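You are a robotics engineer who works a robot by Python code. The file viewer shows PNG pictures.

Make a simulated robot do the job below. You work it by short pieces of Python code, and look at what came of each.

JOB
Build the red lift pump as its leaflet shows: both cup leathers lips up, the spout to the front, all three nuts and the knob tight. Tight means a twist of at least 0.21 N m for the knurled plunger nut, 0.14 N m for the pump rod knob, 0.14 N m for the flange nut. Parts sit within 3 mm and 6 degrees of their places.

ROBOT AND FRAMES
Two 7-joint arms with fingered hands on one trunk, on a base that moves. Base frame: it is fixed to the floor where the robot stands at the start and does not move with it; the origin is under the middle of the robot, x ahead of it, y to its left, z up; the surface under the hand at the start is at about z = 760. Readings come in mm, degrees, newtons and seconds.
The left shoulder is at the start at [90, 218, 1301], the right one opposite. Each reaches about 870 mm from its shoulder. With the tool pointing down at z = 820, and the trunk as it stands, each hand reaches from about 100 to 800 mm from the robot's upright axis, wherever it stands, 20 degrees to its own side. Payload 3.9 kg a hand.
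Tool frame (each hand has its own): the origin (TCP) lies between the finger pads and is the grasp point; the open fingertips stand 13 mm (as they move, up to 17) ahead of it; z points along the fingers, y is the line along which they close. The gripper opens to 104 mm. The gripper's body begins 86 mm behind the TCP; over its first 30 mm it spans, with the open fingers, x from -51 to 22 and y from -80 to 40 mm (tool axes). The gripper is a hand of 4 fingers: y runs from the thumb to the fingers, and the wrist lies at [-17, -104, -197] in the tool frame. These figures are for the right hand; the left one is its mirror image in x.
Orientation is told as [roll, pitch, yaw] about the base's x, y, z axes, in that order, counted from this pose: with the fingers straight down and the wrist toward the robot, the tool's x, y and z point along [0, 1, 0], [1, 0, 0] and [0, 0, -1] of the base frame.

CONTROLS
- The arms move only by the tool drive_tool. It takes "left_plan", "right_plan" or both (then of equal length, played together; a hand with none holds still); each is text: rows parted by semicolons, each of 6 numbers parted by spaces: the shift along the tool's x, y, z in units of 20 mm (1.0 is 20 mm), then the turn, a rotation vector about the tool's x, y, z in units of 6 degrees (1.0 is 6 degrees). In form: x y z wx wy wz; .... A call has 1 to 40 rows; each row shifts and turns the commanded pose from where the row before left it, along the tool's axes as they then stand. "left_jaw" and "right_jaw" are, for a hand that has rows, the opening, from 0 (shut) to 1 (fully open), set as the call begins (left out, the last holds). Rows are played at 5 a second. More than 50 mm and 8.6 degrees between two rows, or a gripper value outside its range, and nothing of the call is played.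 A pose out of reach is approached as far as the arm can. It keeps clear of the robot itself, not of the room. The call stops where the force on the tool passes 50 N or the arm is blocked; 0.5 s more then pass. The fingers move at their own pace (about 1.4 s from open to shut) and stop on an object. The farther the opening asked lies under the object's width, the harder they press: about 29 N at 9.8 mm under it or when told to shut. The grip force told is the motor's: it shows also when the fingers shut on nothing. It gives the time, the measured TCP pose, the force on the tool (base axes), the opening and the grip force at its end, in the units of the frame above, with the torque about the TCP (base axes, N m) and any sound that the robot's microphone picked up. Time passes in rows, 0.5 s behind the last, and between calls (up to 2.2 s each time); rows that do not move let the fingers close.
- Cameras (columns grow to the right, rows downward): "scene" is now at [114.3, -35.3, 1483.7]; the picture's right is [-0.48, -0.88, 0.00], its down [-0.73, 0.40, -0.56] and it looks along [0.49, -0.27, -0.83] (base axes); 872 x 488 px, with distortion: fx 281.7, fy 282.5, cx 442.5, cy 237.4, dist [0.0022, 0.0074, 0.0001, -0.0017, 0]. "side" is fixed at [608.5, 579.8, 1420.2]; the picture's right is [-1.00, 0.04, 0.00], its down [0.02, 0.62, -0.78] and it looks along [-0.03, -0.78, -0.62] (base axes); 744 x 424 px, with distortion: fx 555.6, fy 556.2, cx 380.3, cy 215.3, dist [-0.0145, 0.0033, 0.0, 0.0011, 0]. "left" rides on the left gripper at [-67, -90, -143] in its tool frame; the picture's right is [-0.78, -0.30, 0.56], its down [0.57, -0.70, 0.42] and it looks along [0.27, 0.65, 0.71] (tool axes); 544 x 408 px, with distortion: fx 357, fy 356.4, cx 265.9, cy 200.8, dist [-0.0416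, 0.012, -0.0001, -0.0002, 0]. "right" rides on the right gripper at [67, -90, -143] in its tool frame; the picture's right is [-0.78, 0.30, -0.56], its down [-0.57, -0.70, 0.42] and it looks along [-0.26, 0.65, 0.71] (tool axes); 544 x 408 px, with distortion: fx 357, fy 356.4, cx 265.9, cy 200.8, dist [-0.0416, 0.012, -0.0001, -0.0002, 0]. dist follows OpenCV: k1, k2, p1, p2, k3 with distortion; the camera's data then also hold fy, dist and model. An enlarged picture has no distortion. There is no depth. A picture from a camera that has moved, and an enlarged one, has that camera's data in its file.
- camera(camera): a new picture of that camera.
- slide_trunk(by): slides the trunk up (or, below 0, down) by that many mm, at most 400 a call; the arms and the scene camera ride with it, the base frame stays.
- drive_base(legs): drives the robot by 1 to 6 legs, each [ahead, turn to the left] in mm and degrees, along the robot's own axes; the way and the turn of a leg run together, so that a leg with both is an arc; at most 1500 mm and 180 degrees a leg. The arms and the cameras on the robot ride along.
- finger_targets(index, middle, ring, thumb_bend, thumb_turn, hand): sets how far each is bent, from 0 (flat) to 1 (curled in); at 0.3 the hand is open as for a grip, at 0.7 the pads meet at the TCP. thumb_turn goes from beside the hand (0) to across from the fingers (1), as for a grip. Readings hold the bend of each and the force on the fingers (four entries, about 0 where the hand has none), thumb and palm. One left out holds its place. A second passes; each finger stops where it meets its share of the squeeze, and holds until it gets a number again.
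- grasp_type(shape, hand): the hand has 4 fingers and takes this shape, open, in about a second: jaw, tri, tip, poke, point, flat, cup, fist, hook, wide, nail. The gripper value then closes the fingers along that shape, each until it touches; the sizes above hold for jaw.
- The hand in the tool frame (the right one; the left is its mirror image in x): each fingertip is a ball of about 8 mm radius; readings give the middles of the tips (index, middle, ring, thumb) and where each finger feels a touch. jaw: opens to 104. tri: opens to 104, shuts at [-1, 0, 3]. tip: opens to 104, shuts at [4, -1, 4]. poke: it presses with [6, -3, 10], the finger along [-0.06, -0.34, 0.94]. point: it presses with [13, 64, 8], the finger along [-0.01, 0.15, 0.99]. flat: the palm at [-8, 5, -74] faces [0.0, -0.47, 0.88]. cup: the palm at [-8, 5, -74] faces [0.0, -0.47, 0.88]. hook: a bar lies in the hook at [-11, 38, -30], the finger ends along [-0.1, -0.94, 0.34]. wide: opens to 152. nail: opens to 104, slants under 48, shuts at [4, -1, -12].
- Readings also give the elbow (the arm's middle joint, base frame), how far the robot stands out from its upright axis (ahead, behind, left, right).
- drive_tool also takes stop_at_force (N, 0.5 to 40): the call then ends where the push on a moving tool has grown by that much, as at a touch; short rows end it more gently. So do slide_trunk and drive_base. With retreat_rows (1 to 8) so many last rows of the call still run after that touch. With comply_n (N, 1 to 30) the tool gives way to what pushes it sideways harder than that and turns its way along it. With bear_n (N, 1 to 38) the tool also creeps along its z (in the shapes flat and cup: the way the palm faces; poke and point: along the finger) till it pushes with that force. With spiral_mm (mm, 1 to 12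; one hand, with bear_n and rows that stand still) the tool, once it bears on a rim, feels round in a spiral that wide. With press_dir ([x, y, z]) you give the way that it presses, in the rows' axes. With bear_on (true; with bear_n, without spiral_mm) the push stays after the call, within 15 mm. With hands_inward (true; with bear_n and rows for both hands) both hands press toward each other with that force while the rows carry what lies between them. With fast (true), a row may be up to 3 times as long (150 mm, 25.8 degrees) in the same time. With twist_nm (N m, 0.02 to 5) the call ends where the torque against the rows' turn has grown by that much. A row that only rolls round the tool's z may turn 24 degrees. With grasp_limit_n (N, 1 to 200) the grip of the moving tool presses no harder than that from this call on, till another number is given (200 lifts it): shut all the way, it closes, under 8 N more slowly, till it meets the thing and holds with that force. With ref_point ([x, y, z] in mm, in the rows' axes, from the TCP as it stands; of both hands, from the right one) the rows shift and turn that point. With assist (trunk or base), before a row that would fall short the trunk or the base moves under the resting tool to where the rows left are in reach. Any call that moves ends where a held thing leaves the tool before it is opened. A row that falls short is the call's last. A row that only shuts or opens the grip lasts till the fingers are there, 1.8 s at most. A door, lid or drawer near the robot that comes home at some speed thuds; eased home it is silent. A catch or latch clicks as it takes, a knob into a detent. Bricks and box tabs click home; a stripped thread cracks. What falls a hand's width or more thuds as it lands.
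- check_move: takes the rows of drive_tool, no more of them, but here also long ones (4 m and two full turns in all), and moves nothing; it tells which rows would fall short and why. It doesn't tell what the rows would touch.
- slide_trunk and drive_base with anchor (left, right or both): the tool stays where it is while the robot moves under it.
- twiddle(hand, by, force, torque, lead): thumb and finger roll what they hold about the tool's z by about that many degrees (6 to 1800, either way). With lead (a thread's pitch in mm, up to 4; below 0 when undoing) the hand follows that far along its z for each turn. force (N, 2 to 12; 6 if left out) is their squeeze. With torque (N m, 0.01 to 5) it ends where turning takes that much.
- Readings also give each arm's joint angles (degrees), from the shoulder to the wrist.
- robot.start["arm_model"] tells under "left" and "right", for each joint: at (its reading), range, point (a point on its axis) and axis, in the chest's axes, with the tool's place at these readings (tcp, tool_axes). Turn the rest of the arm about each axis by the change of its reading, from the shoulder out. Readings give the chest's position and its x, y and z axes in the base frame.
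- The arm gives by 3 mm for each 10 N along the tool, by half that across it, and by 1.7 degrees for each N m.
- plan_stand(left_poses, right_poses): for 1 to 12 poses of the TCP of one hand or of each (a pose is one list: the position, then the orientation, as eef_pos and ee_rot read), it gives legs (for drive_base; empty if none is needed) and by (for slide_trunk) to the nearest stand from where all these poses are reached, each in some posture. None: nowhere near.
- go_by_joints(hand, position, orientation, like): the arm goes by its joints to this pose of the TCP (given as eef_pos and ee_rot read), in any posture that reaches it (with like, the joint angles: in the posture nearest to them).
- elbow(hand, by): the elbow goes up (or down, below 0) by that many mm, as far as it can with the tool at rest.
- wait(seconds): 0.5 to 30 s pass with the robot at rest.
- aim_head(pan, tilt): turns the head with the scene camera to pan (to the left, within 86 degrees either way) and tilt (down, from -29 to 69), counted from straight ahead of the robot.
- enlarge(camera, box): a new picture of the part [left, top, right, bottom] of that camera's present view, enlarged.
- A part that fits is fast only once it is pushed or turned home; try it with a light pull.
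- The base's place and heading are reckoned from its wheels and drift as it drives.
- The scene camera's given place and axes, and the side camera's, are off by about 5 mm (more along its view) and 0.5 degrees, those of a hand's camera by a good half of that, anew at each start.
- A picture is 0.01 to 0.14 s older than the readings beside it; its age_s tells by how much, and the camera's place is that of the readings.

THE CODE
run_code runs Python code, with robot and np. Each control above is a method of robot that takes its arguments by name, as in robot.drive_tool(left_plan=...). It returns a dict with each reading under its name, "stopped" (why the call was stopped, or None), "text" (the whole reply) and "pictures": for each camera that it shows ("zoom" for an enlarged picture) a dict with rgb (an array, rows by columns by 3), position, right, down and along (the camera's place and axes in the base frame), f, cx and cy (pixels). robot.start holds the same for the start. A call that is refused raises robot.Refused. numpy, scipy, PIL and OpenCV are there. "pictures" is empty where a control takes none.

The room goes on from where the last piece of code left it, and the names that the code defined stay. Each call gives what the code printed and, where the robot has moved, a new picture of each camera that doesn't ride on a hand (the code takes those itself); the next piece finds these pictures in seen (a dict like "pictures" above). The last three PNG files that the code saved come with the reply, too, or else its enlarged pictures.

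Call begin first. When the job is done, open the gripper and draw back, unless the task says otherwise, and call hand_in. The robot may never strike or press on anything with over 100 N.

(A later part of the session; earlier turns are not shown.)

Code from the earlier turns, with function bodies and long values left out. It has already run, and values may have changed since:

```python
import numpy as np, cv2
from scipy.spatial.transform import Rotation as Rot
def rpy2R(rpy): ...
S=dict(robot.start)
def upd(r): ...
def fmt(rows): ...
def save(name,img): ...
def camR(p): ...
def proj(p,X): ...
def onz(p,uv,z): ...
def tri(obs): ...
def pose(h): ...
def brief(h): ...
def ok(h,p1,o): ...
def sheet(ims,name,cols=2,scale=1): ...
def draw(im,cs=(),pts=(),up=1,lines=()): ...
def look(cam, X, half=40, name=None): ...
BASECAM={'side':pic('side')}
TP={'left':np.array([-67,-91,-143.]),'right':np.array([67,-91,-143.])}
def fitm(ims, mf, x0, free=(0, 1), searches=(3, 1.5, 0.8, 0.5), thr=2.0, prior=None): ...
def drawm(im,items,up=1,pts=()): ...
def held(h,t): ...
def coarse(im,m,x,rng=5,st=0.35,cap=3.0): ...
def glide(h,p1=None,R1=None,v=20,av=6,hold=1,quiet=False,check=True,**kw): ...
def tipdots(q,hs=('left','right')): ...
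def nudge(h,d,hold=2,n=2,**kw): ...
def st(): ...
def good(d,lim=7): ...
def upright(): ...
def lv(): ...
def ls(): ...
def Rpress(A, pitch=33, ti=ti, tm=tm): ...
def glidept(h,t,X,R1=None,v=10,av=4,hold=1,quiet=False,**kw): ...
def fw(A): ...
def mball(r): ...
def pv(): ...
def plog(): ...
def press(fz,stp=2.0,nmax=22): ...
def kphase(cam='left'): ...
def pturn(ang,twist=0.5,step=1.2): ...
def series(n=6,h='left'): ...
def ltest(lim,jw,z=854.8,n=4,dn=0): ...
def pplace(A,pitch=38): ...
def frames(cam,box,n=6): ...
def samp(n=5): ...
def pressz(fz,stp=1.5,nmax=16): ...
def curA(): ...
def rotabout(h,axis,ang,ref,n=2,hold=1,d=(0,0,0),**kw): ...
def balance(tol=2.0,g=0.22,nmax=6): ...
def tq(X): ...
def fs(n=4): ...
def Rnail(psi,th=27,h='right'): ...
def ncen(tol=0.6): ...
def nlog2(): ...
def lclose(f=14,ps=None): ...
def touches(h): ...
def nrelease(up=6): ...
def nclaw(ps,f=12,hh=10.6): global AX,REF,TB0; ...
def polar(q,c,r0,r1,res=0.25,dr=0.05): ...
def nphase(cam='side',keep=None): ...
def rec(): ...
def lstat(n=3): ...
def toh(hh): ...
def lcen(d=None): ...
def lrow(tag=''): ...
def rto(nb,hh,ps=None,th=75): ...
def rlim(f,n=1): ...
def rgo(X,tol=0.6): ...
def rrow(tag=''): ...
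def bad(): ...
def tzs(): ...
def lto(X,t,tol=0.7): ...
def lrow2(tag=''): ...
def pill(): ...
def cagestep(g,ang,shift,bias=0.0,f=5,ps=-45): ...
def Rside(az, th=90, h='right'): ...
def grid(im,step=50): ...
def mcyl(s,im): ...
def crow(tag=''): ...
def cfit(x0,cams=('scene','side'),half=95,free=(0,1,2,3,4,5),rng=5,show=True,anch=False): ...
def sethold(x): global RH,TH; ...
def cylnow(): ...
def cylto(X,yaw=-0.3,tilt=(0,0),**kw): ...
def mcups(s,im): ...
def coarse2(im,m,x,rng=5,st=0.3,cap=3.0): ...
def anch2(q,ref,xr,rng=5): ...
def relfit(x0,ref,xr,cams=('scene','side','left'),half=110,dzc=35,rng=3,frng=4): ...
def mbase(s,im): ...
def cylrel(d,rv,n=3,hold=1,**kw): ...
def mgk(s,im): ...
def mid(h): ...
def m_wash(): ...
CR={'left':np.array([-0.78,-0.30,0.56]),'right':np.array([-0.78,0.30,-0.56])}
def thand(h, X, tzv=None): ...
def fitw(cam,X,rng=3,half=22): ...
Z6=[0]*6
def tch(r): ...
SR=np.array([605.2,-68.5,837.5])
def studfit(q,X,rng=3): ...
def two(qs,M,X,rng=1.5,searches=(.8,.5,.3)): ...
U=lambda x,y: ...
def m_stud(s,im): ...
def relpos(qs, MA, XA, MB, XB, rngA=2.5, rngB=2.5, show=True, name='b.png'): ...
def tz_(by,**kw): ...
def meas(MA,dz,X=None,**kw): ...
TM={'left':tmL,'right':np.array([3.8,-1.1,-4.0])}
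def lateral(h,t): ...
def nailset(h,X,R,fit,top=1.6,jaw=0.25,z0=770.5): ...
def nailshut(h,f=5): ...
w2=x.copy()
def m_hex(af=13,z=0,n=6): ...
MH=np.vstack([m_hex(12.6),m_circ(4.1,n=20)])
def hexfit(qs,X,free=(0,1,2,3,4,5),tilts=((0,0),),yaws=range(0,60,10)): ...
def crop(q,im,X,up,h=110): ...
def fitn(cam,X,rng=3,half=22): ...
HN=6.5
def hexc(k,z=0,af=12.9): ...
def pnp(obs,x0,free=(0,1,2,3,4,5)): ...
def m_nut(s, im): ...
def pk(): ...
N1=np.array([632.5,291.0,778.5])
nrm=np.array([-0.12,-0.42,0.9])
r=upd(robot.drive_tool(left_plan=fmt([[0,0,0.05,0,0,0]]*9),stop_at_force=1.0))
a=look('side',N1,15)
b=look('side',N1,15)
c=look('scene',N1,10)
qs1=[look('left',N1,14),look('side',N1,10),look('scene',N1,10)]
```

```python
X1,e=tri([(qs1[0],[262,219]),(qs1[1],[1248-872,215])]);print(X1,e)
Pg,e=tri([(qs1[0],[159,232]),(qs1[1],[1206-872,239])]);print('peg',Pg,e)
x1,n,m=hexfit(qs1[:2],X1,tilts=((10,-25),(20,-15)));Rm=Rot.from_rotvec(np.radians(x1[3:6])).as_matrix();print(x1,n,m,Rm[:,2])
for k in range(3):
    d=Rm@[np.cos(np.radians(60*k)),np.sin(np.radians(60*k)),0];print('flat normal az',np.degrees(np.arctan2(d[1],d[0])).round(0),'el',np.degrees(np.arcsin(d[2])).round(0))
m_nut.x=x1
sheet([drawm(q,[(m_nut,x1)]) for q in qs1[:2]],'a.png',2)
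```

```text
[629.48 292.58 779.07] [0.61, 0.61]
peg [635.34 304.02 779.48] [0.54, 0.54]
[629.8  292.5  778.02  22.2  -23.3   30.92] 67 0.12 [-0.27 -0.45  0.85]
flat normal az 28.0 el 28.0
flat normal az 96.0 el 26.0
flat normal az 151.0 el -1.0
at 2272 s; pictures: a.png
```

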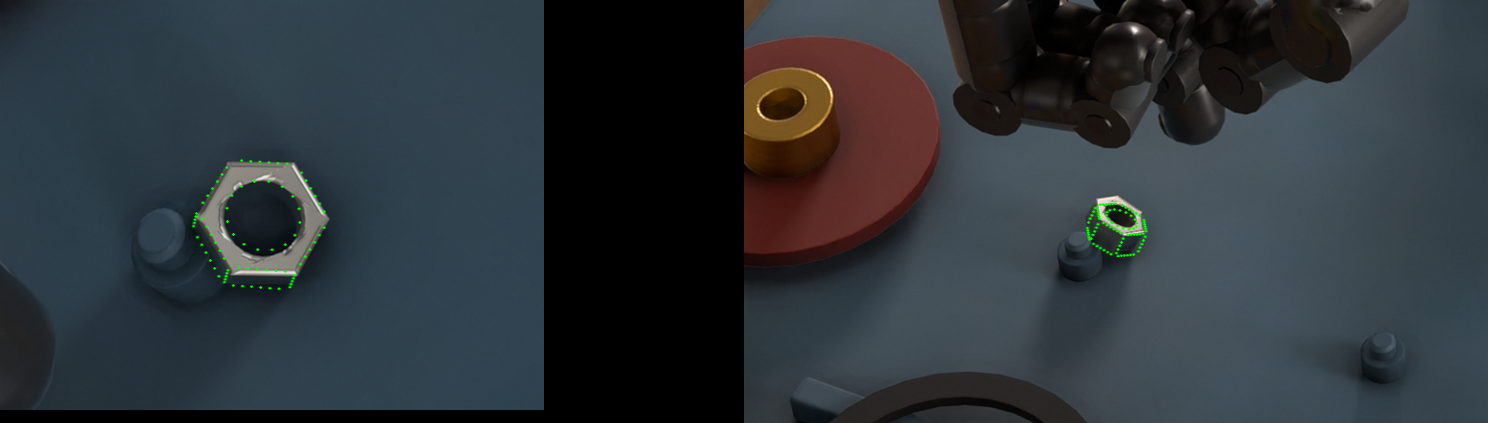

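```python
upd(robot.grasp_type(shape='nail',hand='left'))
def fitn1(cam,X,rng=3,half=22):
    q=look(cam,X,half);x0=coarse(q,MH,np.r_[X1[:2],778.5,x1[3:6]],rng)
    x,n,m=fitm([q],MH,x0,free=(0,1),searches=(1.2,.7,.4));return x[:3]+[0.6,1.1,0],n,m,drawm(q,[(MH,x)]),q
x,im=nailset('left',[630.2,293.6,778.5],rpy2R([0,0,-13]),fitn1,top=8,jaw=0.23)
b=look('side',X1,22);sheet([im,b['rgb']],'a.png',2)
```

```text
cam [632.6 293.7 778.5] 36 0.12
   ['left_touch: [[-11.3, 15.3, -4.4], -, -, [-4.6, -16.3, -4.0]]'] [1.8, 0.1, 0.0, 0.1, 1.5, 0.0]
  cam [632.8 294.7 778.5] 36 0.12 tool [ -1.5  -1.3 -12. ] across, along [ 2.7 -0.6]
at 2282 s; pictures: scene, side, a.png
```

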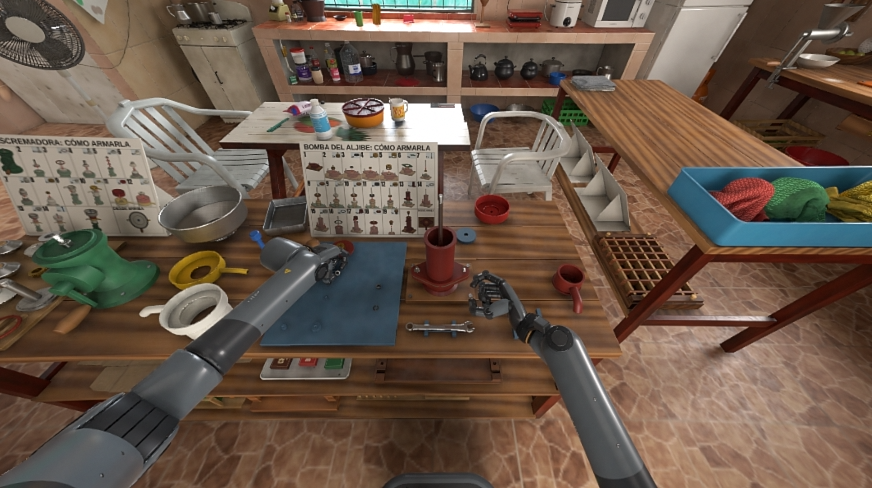

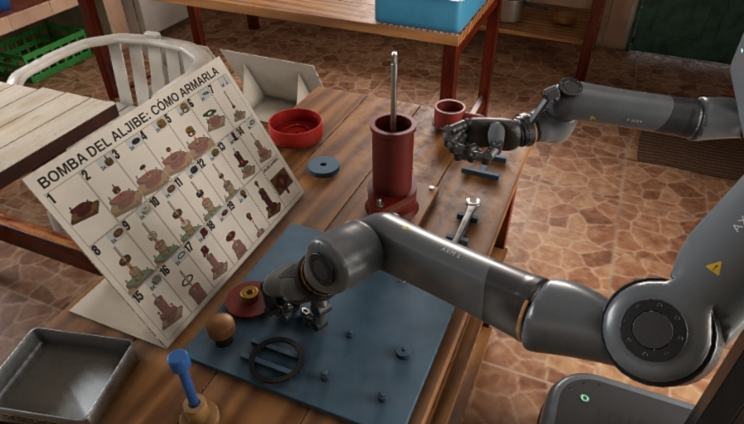

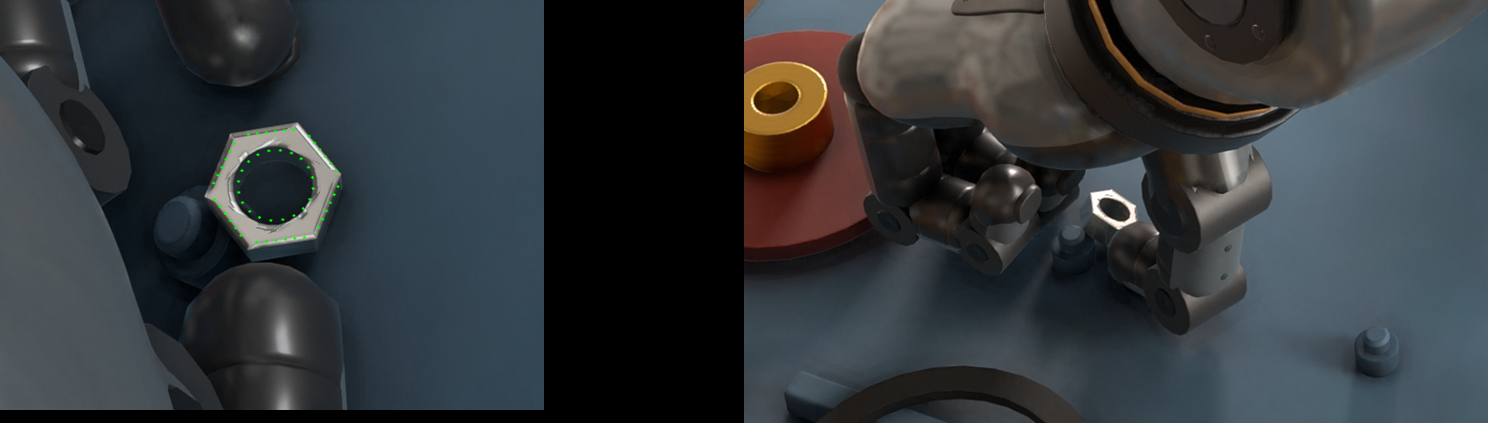

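```python
nudge('left',[0,0,3],hold=0);nudge('left',[1.1,2.1,0],hold=0)
r=upd(robot.drive_tool(left_plan=fmt([Z6]*9),bear_n=3));print(tch(r))
x,n,m,im,q=fitn1('left',X1);t=thand('left',x,-12);la=lateral('left',t);print(t,la)
if abs(la[0])<1.6:
    nailshut('left');a=look('left',X1,22)
    nudge('left',[-0.7,-1.3,7],n=1,hold=1);print(tch(S),S['left_finger forces'])
    b=look('left',X1+[0,0,6],22);c=look('side',X1,10)
    sheet([im,a['rgb'],b['rgb'],c['rgb']],'a.png',2)
else: save('a.png',im)
```

```text
['left_touch: [[-11.9, 16.0, -4.2], -, -, [-5.5, -16.5, -3.6]]']
[ -6.26  -3.69 -12.  ] (np.float64(-2.290091514373343), np.float64(-1.342119788272723))
at 2285 s; pictures: scene, side, a.png
```

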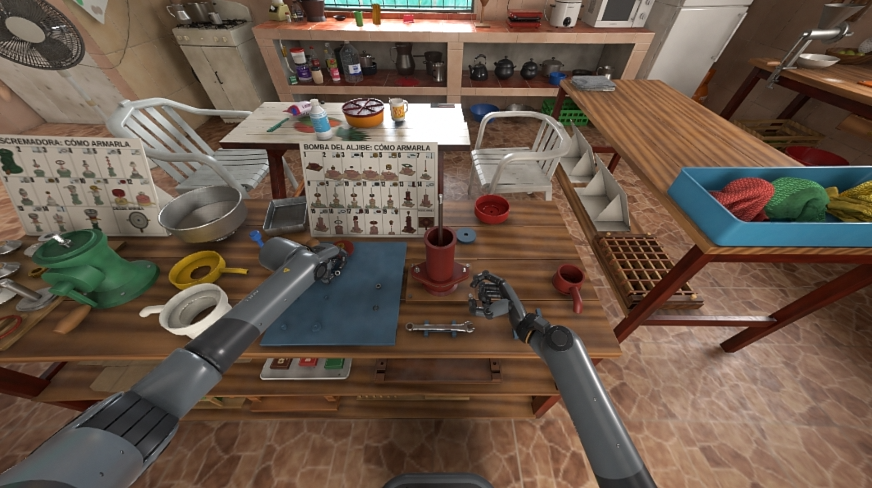

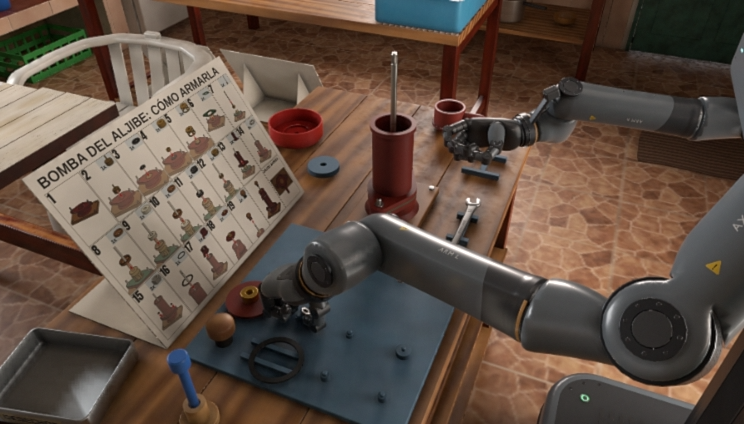

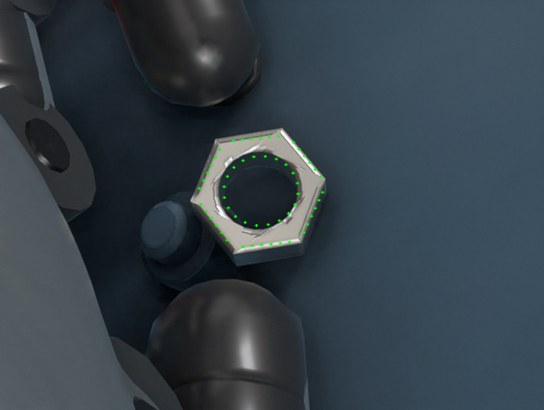

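```python
print(TP,BASECAM['left']['tp'])
def toolcam(q):
    # the same picture with its camera given in tool axes, tied to the real fingers
    h=q['cam'];o=dict(q);R=q['R'];o['position']=R.T@(q['position']-q['tcp'])-(4.1*CR[h] if h=='left' else 0)
    o['right'],o['down'],o['along']=(R.T@camR(q).T).T;return o
tq_=toolcam(q);print(tq_['position'],q['tcp']-pose('left')[0])
T=np.array(S['left_fingertips'])
im=draw(tq_,pts=[T[0],T[3],[-11.9,16,-4.2],[-5.5,-16.5,-3.6]],lines=[(T[0],T[3])],up=2)
print(onz(tq_,[261,190],-12))
save('a.png',im)
```

```text
{'left': array([ -67.,  -91., -143.]), 'right': array([  67.,  -91., -143.])} [ -67.  -91. -143.]
[ -68.08  -90.95 -144.23] [-2.03  0.32  0.25]
[ -7.55  -2.2  -12.  ]
at 2285 s; pictures: a.png
```

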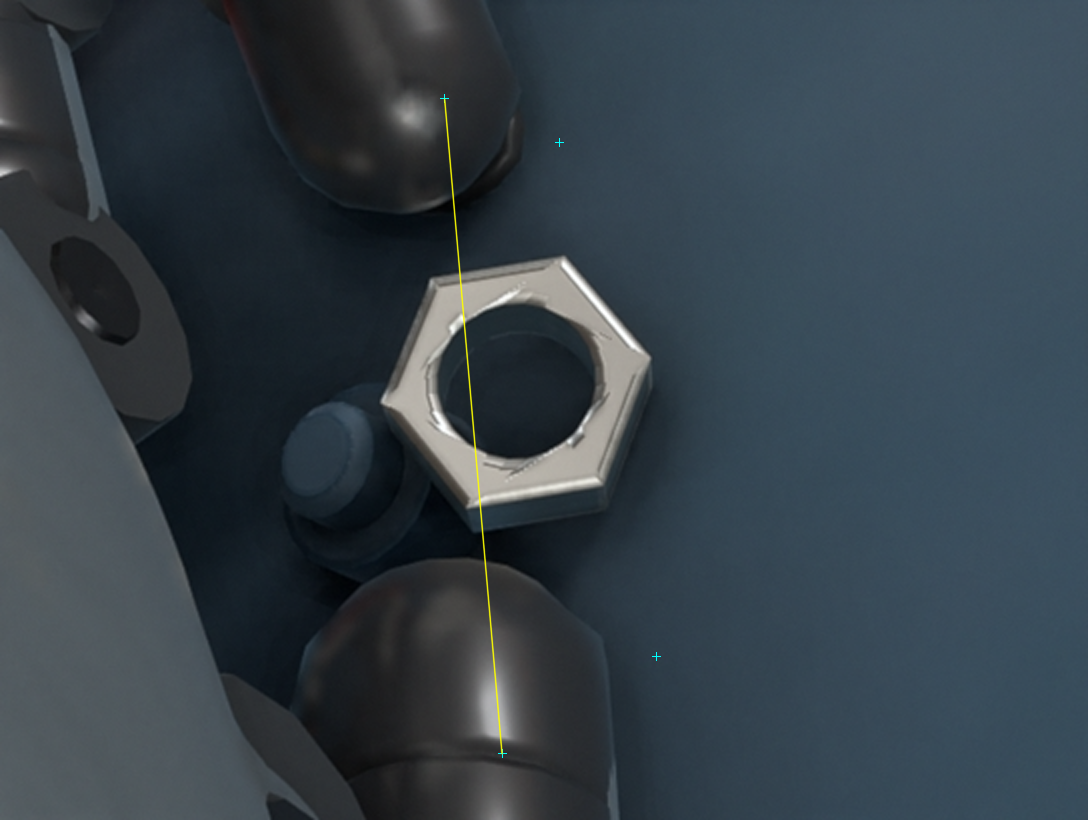

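```python
def toolcam(q):
    h=q['cam'];o=dict(q);R=q['R'];o['position']=R.T@(q['position']-q['tcp'])-(1.6*CR[h] if h=='left' else 0)
    o['right'],o['down'],o['along']=(R.T@camR(q).T).T;return o
def tpix(q,X,tzv): return onz(toolcam(q),proj(q,X),tzv)
def nailfix(h,X,fit,top,want=0.0,tol=1.0,tries=3):
    for k in range(tries+1):
        x,n,m,im,q=fit(h,X);t=tpix(q,x,-4.0-top);la=np.array(lateral(h,t));print('  ',n,m,'tool',t.round(1),'across, along',la.round(1))
        if (abs(la[0]-want)<tol and abs(la[1])<2.5) or k==tries: break
        T=np.array(S[h+'_fingertips']);e=T[0,:2]-T[3,:2];e/=np.linalg.norm(e);d=(la[0]-want)*np.array([e[1],-e[0]])+la[1]*e
        dw=pose(h)[1]@np.r_[d,0];nudge(h,[0,0,3],hold=0);nudge(h,[dw[0],dw[1],0],hold=0)
        r=upd(robot.drive_tool(**{h+'_plan':fmt([Z6]*9)},bear_n=3));print('  ',tch(r))
    T=np.array(S[h+'_fingertips']);tc=toolcam(q);tc['rgb']=im
    return abs(la[0]-want)<tol+0.4,draw(tc,pts=[T[0],T[3]],lines=[(T[0],T[3])])
okk,im=nailfix('left',X1,fitn1,8)
if okk:
    nailshut('left');a=look('left',X1,22)
    nudge('left',[-0.7,-1.3,7],n=1,hold=1);print(tch(S),S['left_finger forces'])
    b=look('left',X1+[0,0,6],22);c=look('side',X1,10)
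    sheet([im,a['rgb'],b['rgb'],c['rgb']],'a.png',2)
else: save('a.png',im)
```

```text
37 0.11 tool [ -8.9  -3.5 -12. ] across, along [-4.8 -0.5]
   ['left_touch: [[-11.0, 16.3, -4.3], -, -, [-6.0, -14.7, -4.4]]']
   37 0.13 tool [ -4.   -2.4 -12. ] across, along [ 0.5 -1.1]
left p [636.7 297.9 764.4] rpy [  0.1  -0.4 -13.1] F [-0.4 -0.2  2.7] T [-0.03  0.01  0.02] w 12.1 gf 5.2 ff [1.8, 0.0, 0.1, 0.0, 2.9, 0.0] stop: None
   ['left_touch: [[-7.8, 5.4, -9.8], -, -, [-4.1, -9.8, -8.1]]'] [[-7.7, 9.1, -12.8], [10.8, -2.3, -47.1], [29.5, -6.9, -55.0], [-1.0, -16.6, -13.5]]
['left_touch: [[-6.0, 3.8, -13.5], -, -, [-2.4, -9.2, -13.0]]'] [3.6, 0.0, 0.1, 0.1, 3.6, 0.1]
at 2291 s; pictures: scene, side, a.png
```

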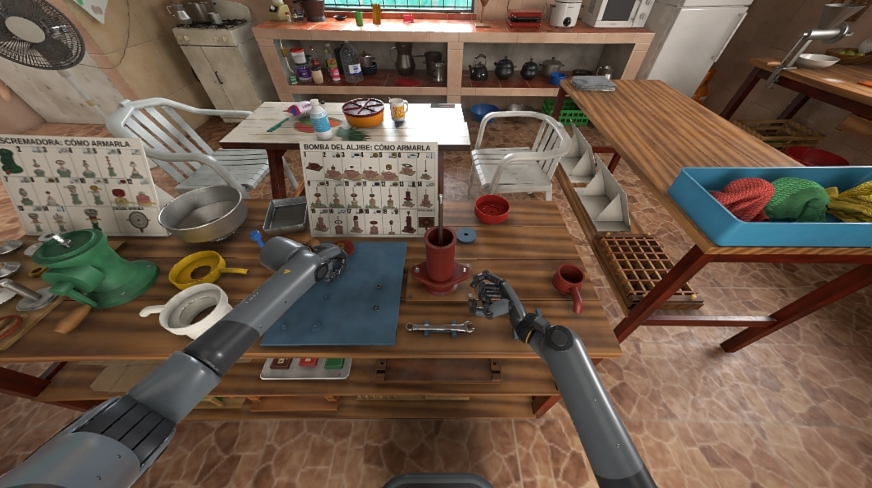

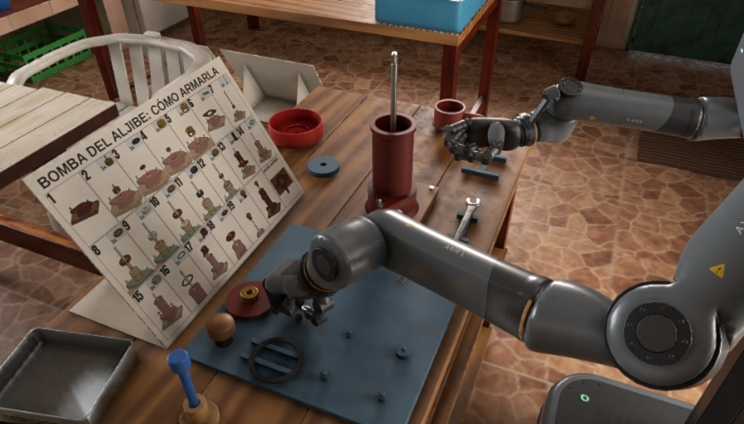

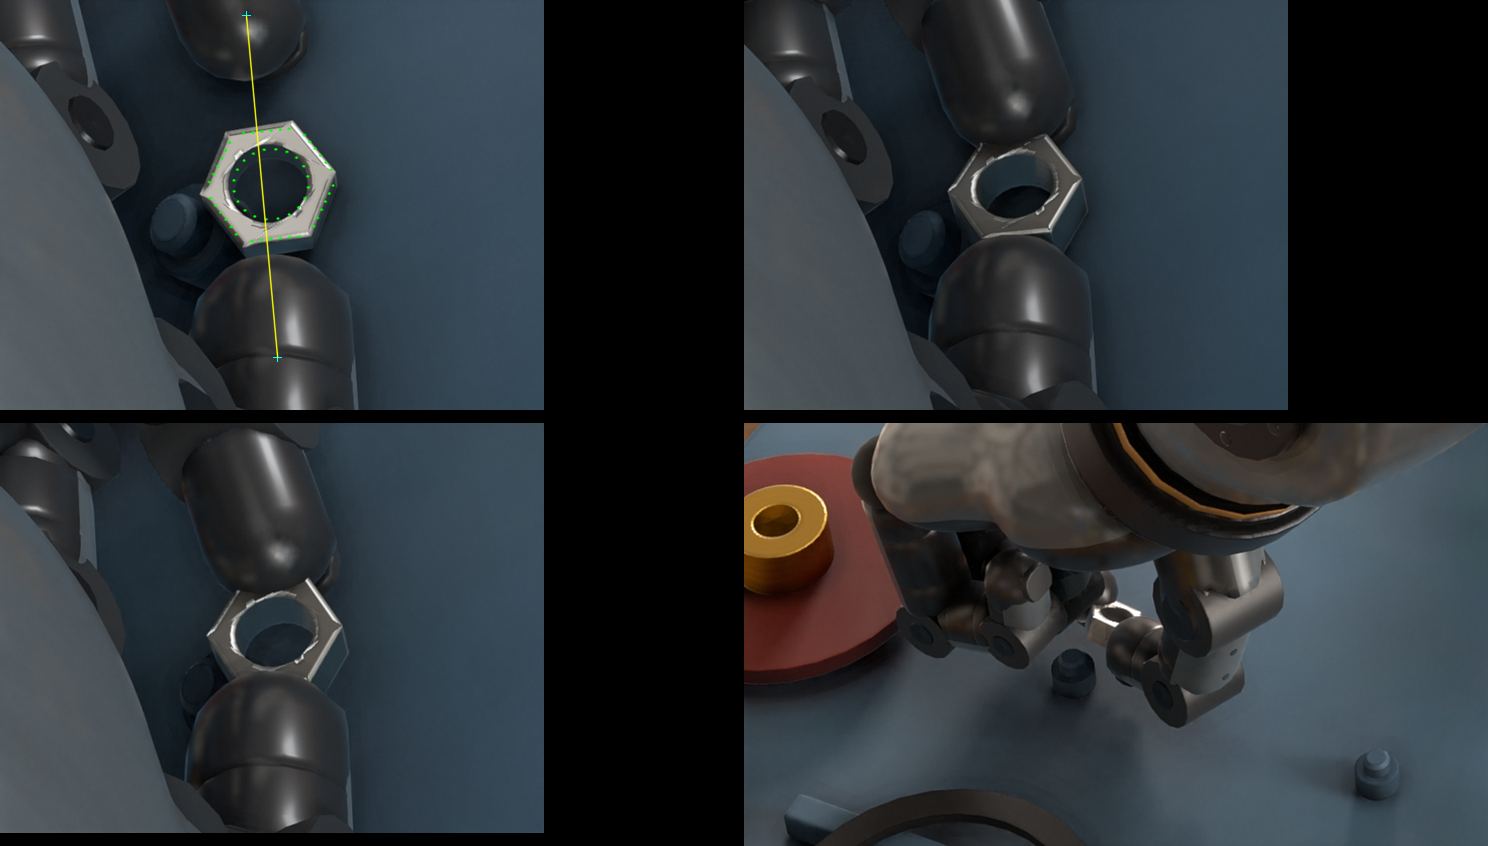

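```python
nudge('left',[0,0,30],n=4,hold=1);print(tch(S),S['left_finger forces'],S['left_fingertips'])
X=held('left',[-5.5,-3,-15])
q=look('left',X,14);tc=toolcam(q)
save('a.png',cv2.resize(q['rgb'],None,fx=2,fy=2,interpolation=cv2.INTER_CUBIC))
```

```text
['left_touch: [[-6.1, 4.2, -12.8], -, -, [-1.8, -9.1, -11.5]]'] [4.5, 0.0, 0.0, 0.0, 4.3, 0.0] [[-8.4, 9.6, -11.1], [10.3, -2.9, -54.8], [29.9, -4.9, -63.1], [0.3, -15.6, -12.4]]
at 2292 s; pictures: scene, side, a.png
```

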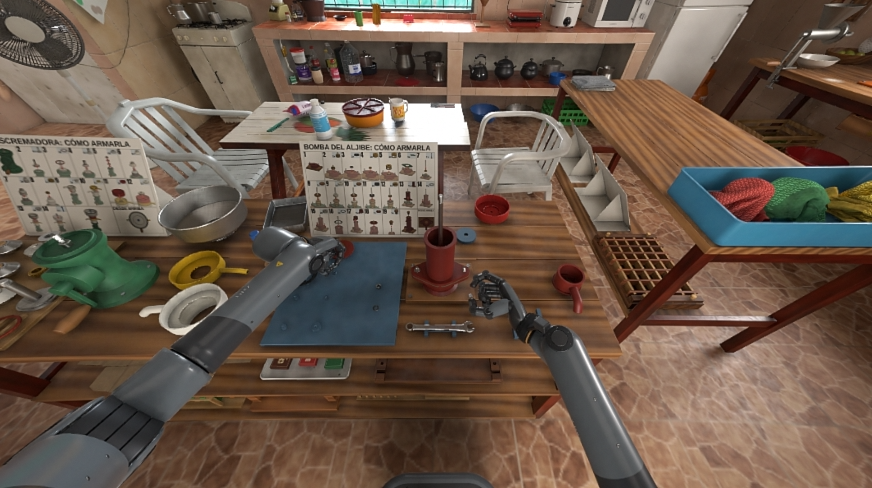

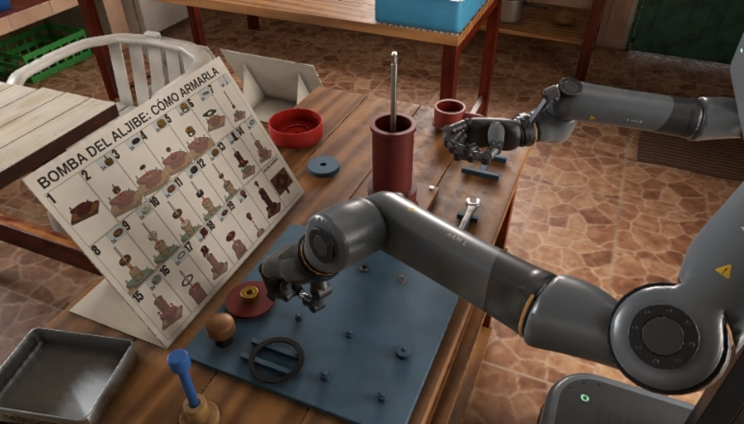

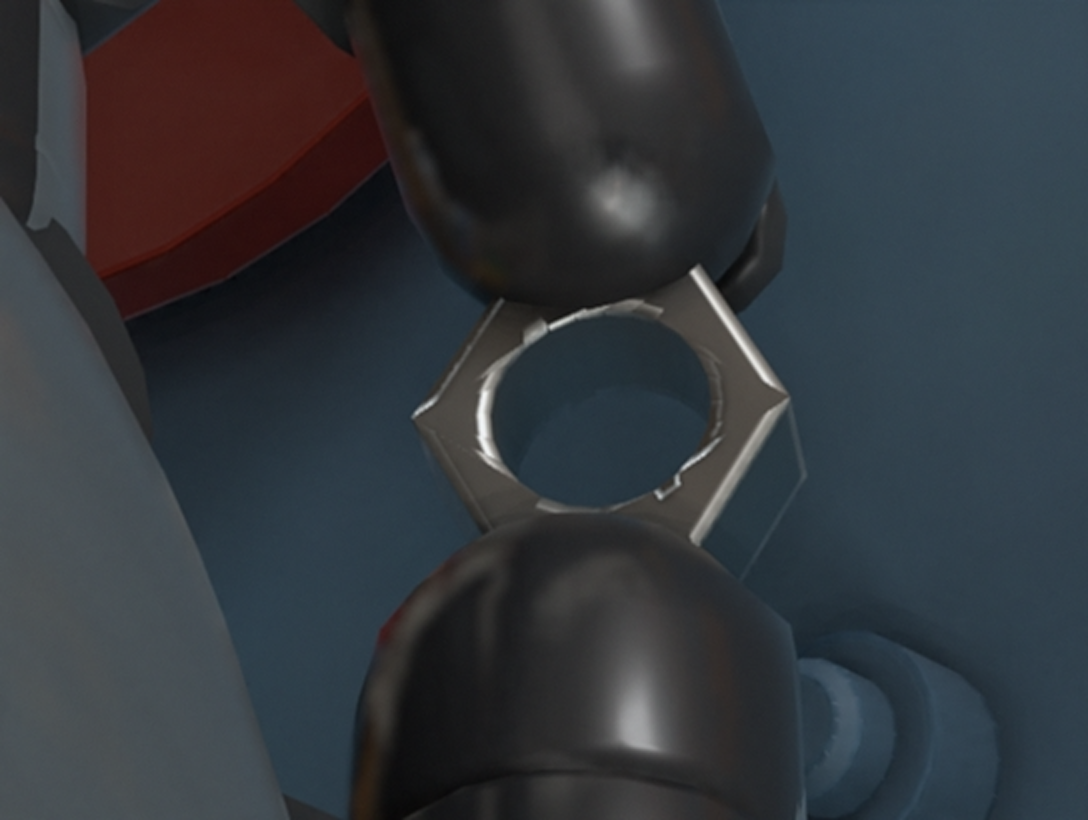

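```python
H2=lambda x,y:((x+0.5)/2-0.5,(y+0.5)/2-0.5)
obs=[(q,hexc(1),H2(412,416)),(q,hexc(-1),H2(698,264)),(q,hexc(-2),H2(790,399)),(q,hexc(-3),H2(695,545)),(q,hexc(-2,-HN),H2(806,475))]
x,e=pnp(obs,np.r_[X,20,-15,-29]);Rm=Rot.from_rotvec(np.radians(x[3:6])).as_matrix();print(x,e,Rm[:,2])
def intool(q,x):
    Rm=Rot.from_rotvec(np.radians(x[3:6])).as_matrix();return q['R'].T@(x[:3]-q['tcp']),q['R'].T@Rm
tN,RN=intool(q,x);print(tN,RN[:,2])
m_nut.x=x;im=drawm(q,[(m_nut,x)])
glide('left',[600,330,900],[0,0,-10],v=20,av=3)
glide('left',[520,420,940],[0,0,0],v=20,av=3);print(tch(S))
glide('right',[480,-70,930],Rside(80,50),v=15,av=5);print(S['right_joint angles'])
glide('right',[480,-40,930],[0,0,15],v=15,av=5);print(S['right_joint angles'])
save('a.png',im)
```

```text
[630.74 292.75 812.24  29.5    0.56 -30.29] 0.9323263602618084 [-0.12 -0.47  0.87]
[ -6.51  -2.52 -12.3 ] [-0.49 -0.01 -0.87]
left p [600.  329.8 899.3] rpy [ -0.4   0.2 -10.1] F [ 0.2 -0.6 -0.3] T [-0.01  0.02 -0.01] w 7.8 gf 5.3 ff [4.5, 0.0, 0.0, 0.1, 4.4, 0.0] stop: None
left p [519.3 418.5 940.3] rpy [-0.1 -0.2  0.2] F [-0.3  0.7 -0.6] T [ 0.04 -0.02 -0.01] w 7.7 gf 5.0 ff [4.4, 0.1, 0.1, 0.0, 4.4, 0.1] stop: None
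['left_touch: [[-6.8, 4.0, -13.2], -, -, [-1.8, -8.5, -11.4]]']
right p [480.5 -68.6 930.5] rpy [ 49.9   0.1 -10.1] F [0.8 0.1 0.3] T [ 0.01  0.   -0.01] w 26.4 gf 0.1 ff [0.0, 0.0, 0.0, 0.0, 0.0, 0.0] stop: None
[-14.9, 11.9, -20.6, 131.0, 21.3, -55.7, 47.6]
right p [479.6 -40.6 928.9] rpy [ 0.   0.1 14.8] F [-0.8  0.6 -0.6] T [ 0.05 -0.01 -0.03] w 26.4 gf 0.2 ff [0.0, 0.0, 0.1, 0.0, 0.1, 0.0] stop: None
[12.9, 20.6, -41.7, 125.1, 2.9, -88.8, 37.1]
at 2303 s; pictures: scene, side, a.png
```

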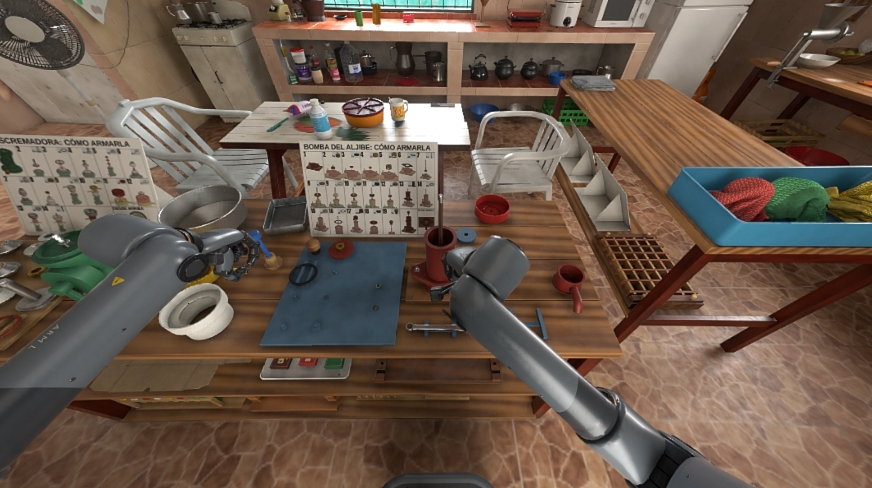

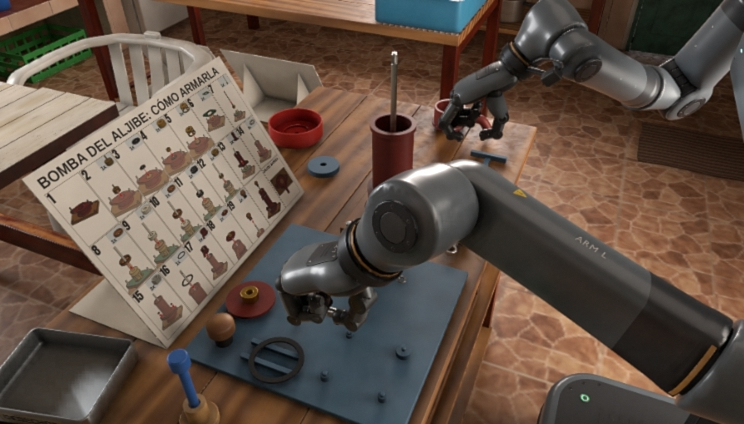

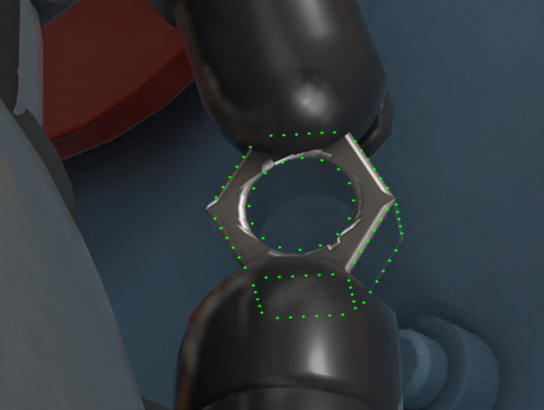

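```python
glide('right',[480,130,860],[0,0,28],v=20,av=4)
TM['right']=np.array([5.0,-1.1,-4.0])
x,im=nailset('right',w2,rpy2R([0,0,28]),fitw)
okk,im=nailfix('right',w2,fitw,1.6,want=1.8,tol=1.0)
save('a.png',im);print(okk,S['right_joint angles'])
```

```text
right p [478.8 131.  859.9] rpy [ 0.2  0.  28.1] F [ 0.7 -0.  -0.3] T [ 0.02  0.02 -0.02] w 26.4 gf 0.0 ff [0.0, 0.0, 0.0, 0.0, 0.1, 0.0] stop: None
  cam [522.8 167.  772.1] 64 0.07
   ['left_touch: [[-5.9, 3.9, -12.8], -, -, [-2.0, -9.1, -12.0]]', 'right_touch: [[10.7, 17.4, -4.8], -, -, -]'] [3.3, 0.1, 0.0, 0.0, 0.0, 0.0]
  cam [522.7 166.7 772.1] 64 0.08 tool [ 4.7  1.3 -5.6] across, along [0.2 2.3]
   64 0.08 tool [ 5.8  0.3 -5.6] across, along [1.4 1.5]
True [37.2, 3.9, -68.5, 71.5, 6.6, -55.3, 53.1]
at 2314 s; pictures: scene, side, a.png
```

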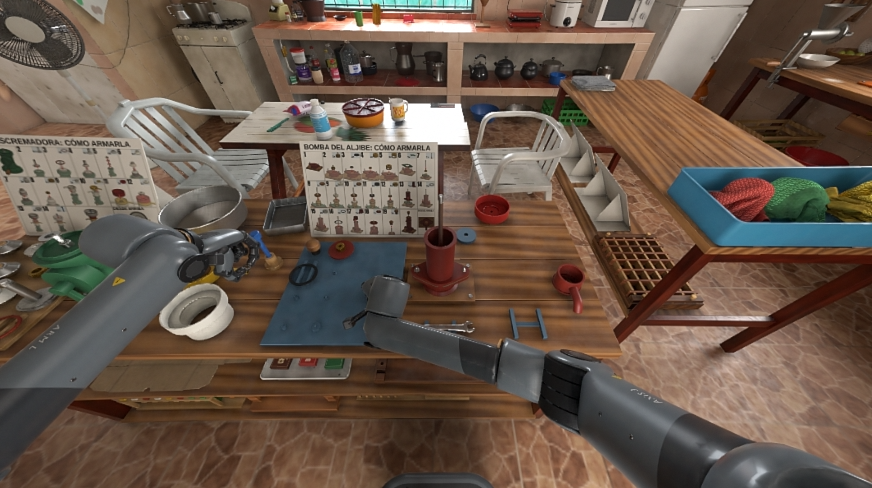

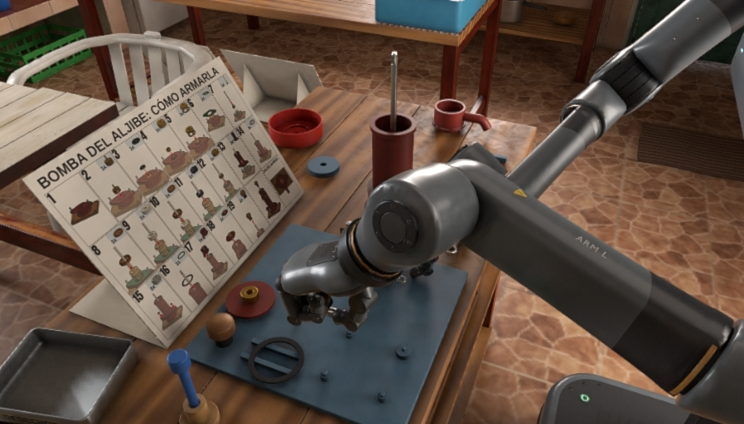

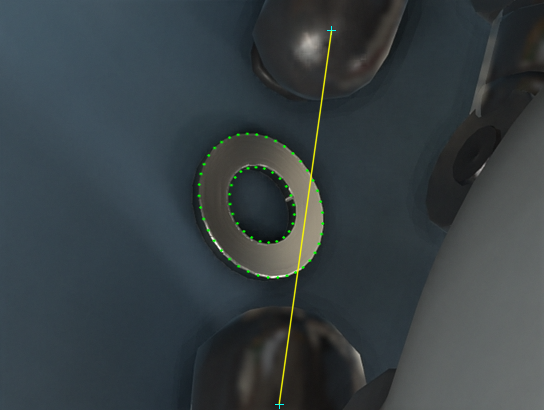

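```python
def level(h,tries=3):
    for k in range(tries):
        ff=S[h+'_finger forces'];print('  ff',ff[0],ff[4])
        if min(ff[0],ff[4])>0.7: return True
        upd(robot.drive_tool(**{h+'_plan':fmt([[0,0,0,-0.22 if ff[0]>ff[4] else 0.22,0,0]]+[Z6]*6)},bear_n=3.5,ref_point=[0,0,-4]))
    ff=S[h+'_finger forces'];print('  ff',ff[0],ff[4]);return min(ff[0],ff[4])>0.7
if level('right'):
    okk,im=nailfix('right',w2,fitw,1.6,want=1.8,tol=1.2,tries=0)
    if okk:
        nailshut('right');a=look('right',w2,22)
        r=upd(robot.drive_tool(right_plan=fmt([[0,0,-0.4,0,0,0],Z6])));print(tch(r),S['right_finger forces'])
        b=look('right',w2+[0,0,6],22);sheet([im,a['rgb'],b['rgb']],'a.png',3)
    else: save('a.png',im)
```

```text
ff 3.3 0.0
  ff 1.1 3.5
   56 0.1 tool [ 5.6 -0.4 -5.6] across, along [0.9 1. ]
right p [524.8 161.3 765.7] rpy [-0.1 -1.3 28.1] F [ 0.9 -0.3  2.7] T [0.04 0.04 0.  ] w 9.2 gf 4.4 ff [3.3, 0.1, 0.1, 0.0, 3.9, 0.1] stop: None
   ['left_touch: [[-6.2, 3.9, -12.4], -, -, [-2.2, -8.7, -11.9]]', 'right_touch: [[6.6, 6.0, -5.0], -, -, [5.1, -11.3, -5.3]]'] [[8.0, 9.2, -11.3], [-10.9, -2.8, -45.5], [-29.5, -6.5, -54.4], [0.2, -15.8, -13.0]]
['left_touch: [[-5.4, 3.4, -13.2], -, -, [-1.9, -9.3, -12.2]]', 'right_touch: [[6.3, 4.2, -4.7], -, -, [4.5, -10.6, -4.6]]'] [4.5, 0.0, 0.0, 0.0, 4.5, 0.0]
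at 2318 s; pictures: scene, side, a.png
```

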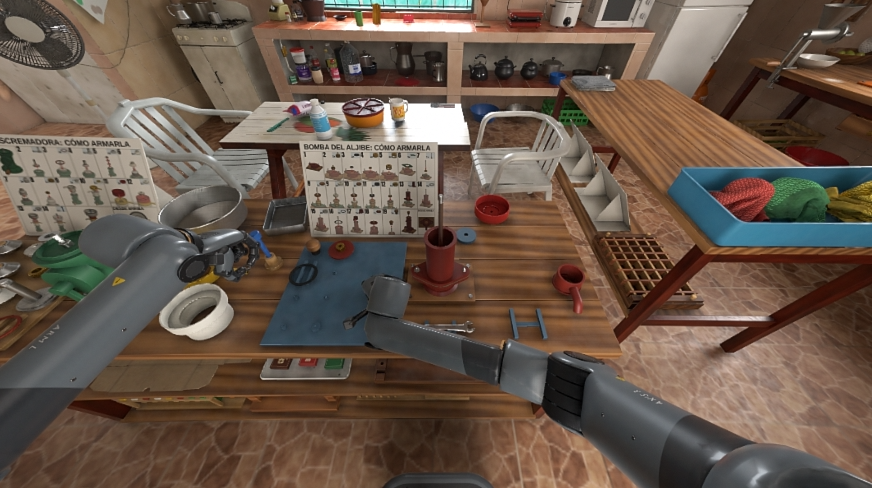

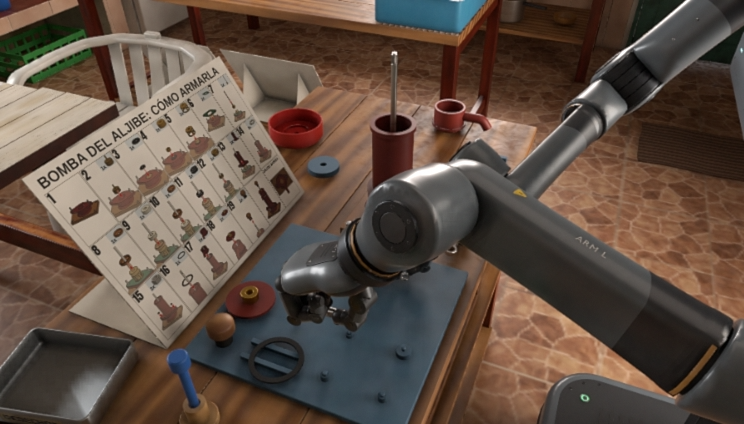

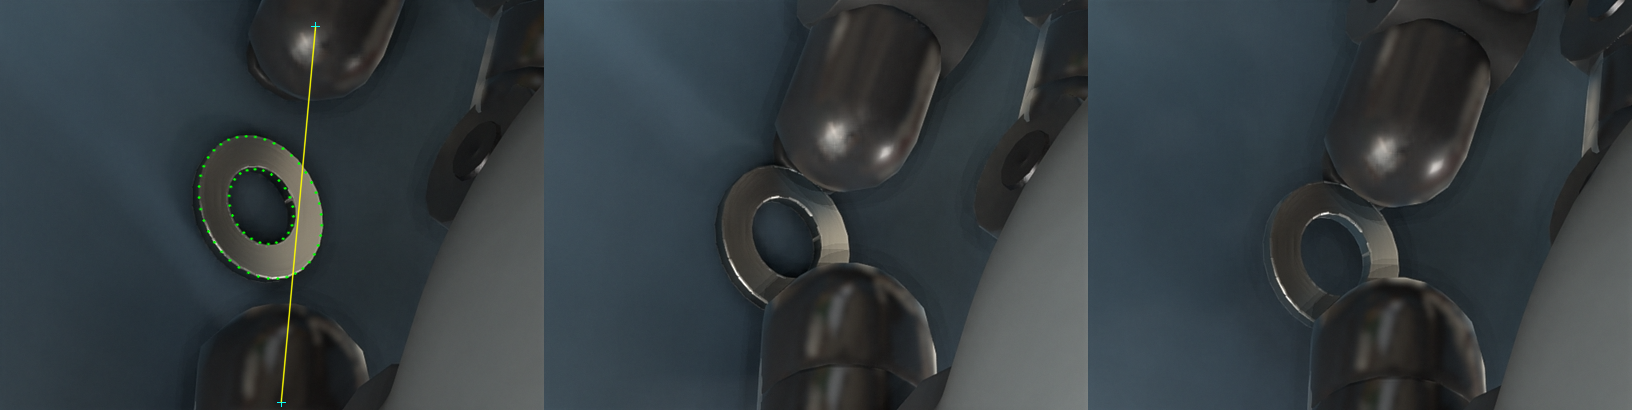

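```python
upd(robot.drive_tool(right_plan=fmt([[0,0,-0.4,0,0,0]]*6)))
twR=np.array([5.8,-3.2,-5.5])
glidept('right',twR,[490,100,858],rpy2R([0,-1.3,22]),v=14,av=2)
glidept('right',twR,[490,-105,858],rpy2R([0,-1.3,8]),v=14,av=2)
glidept('right',twR,[605.2,-68.5-28,856],rpy2R([0,-1.3,6]),v=12,av=2)
Lo=Rside(-78,80,'left')
print(ok('left',np.array([500,61,875.]),Lo))
glide('left',[500,280,930],Rside(-80,45,'left'),v=18,av=4)
glide('left',[500,170,915],Lo,v=18,av=4)
glide('left',[500,61,875],Lo,v=15,av=4);print(tch(S),S['left_joint angles'])
Xw=held('right',twR)
qa=look('right',(Xw+SR)/2,30);qb=look('left',(Xw+SR)/2,30)
sheet([draw(q,pts=[Xw,SR],up=2)[100:700] for q in (qa,qb)],'b.png',1)
```

```text
at [490.8 100.1 857.6] F [ 0.   0.4 -0.7] [30.2, 16.3, -63.0, 100.7, 3.6, -73.1, 54.3] 
  at [ 489.8 -104.5  858. ] F [-0.5 -0.1  0.4] [12.2, 42.2, -48.3, 121.0, 5.5, -69.8, 55.4] 
  at [604.7 -97.4 855.1] F [0.3 0.  0. ] [27.8, 33.4, -47.0, 98.3, 13.8, -65.8, 51.6] 
True
left p [500.5 281.2 929.9] rpy [-44.8  -0.3  10.3] F [-0.1 -0.9  0.3] T [0. 0. 0.] w 7.8 gf 4.9 ff [4.7, 0.0, 0.1, 0.0, 4.5, 0.1] stop: None
left p [499.6 170.1 915.4] rpy [-80.    0.3  11.9] F [ 0.7  1.3 -0.6] T [-0.03 -0.    0.  ] w 7.5 gf 5.1 ff [4.1, 0.1, 0.0, 0.0, 4.0, 0.0] stop: None
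left p [500.4  61.2 874.5] rpy [-80.2  -0.1  11.6] F [ 0.7 -1.2 -0.1] T [-0.01  0.02  0.02] w 7.5 gf 4.9 ff [4.1, 0.0, 0.1, 0.0, 4.0, 0.1] stop: None
['left_touch: [[-6.0, 3.2, -13.3], -, -, [-1.5, -8.6, -12.1]]', 'right_touch: [[6.1, 4.2, -4.8], -, -, [4.5, -10.8, -5.1]]'] [-15.7, 12.9, -13.5, 111.7, 76.9, -30.5, 15.1]
at 2340 s; pictures: scene, side, b.png
```

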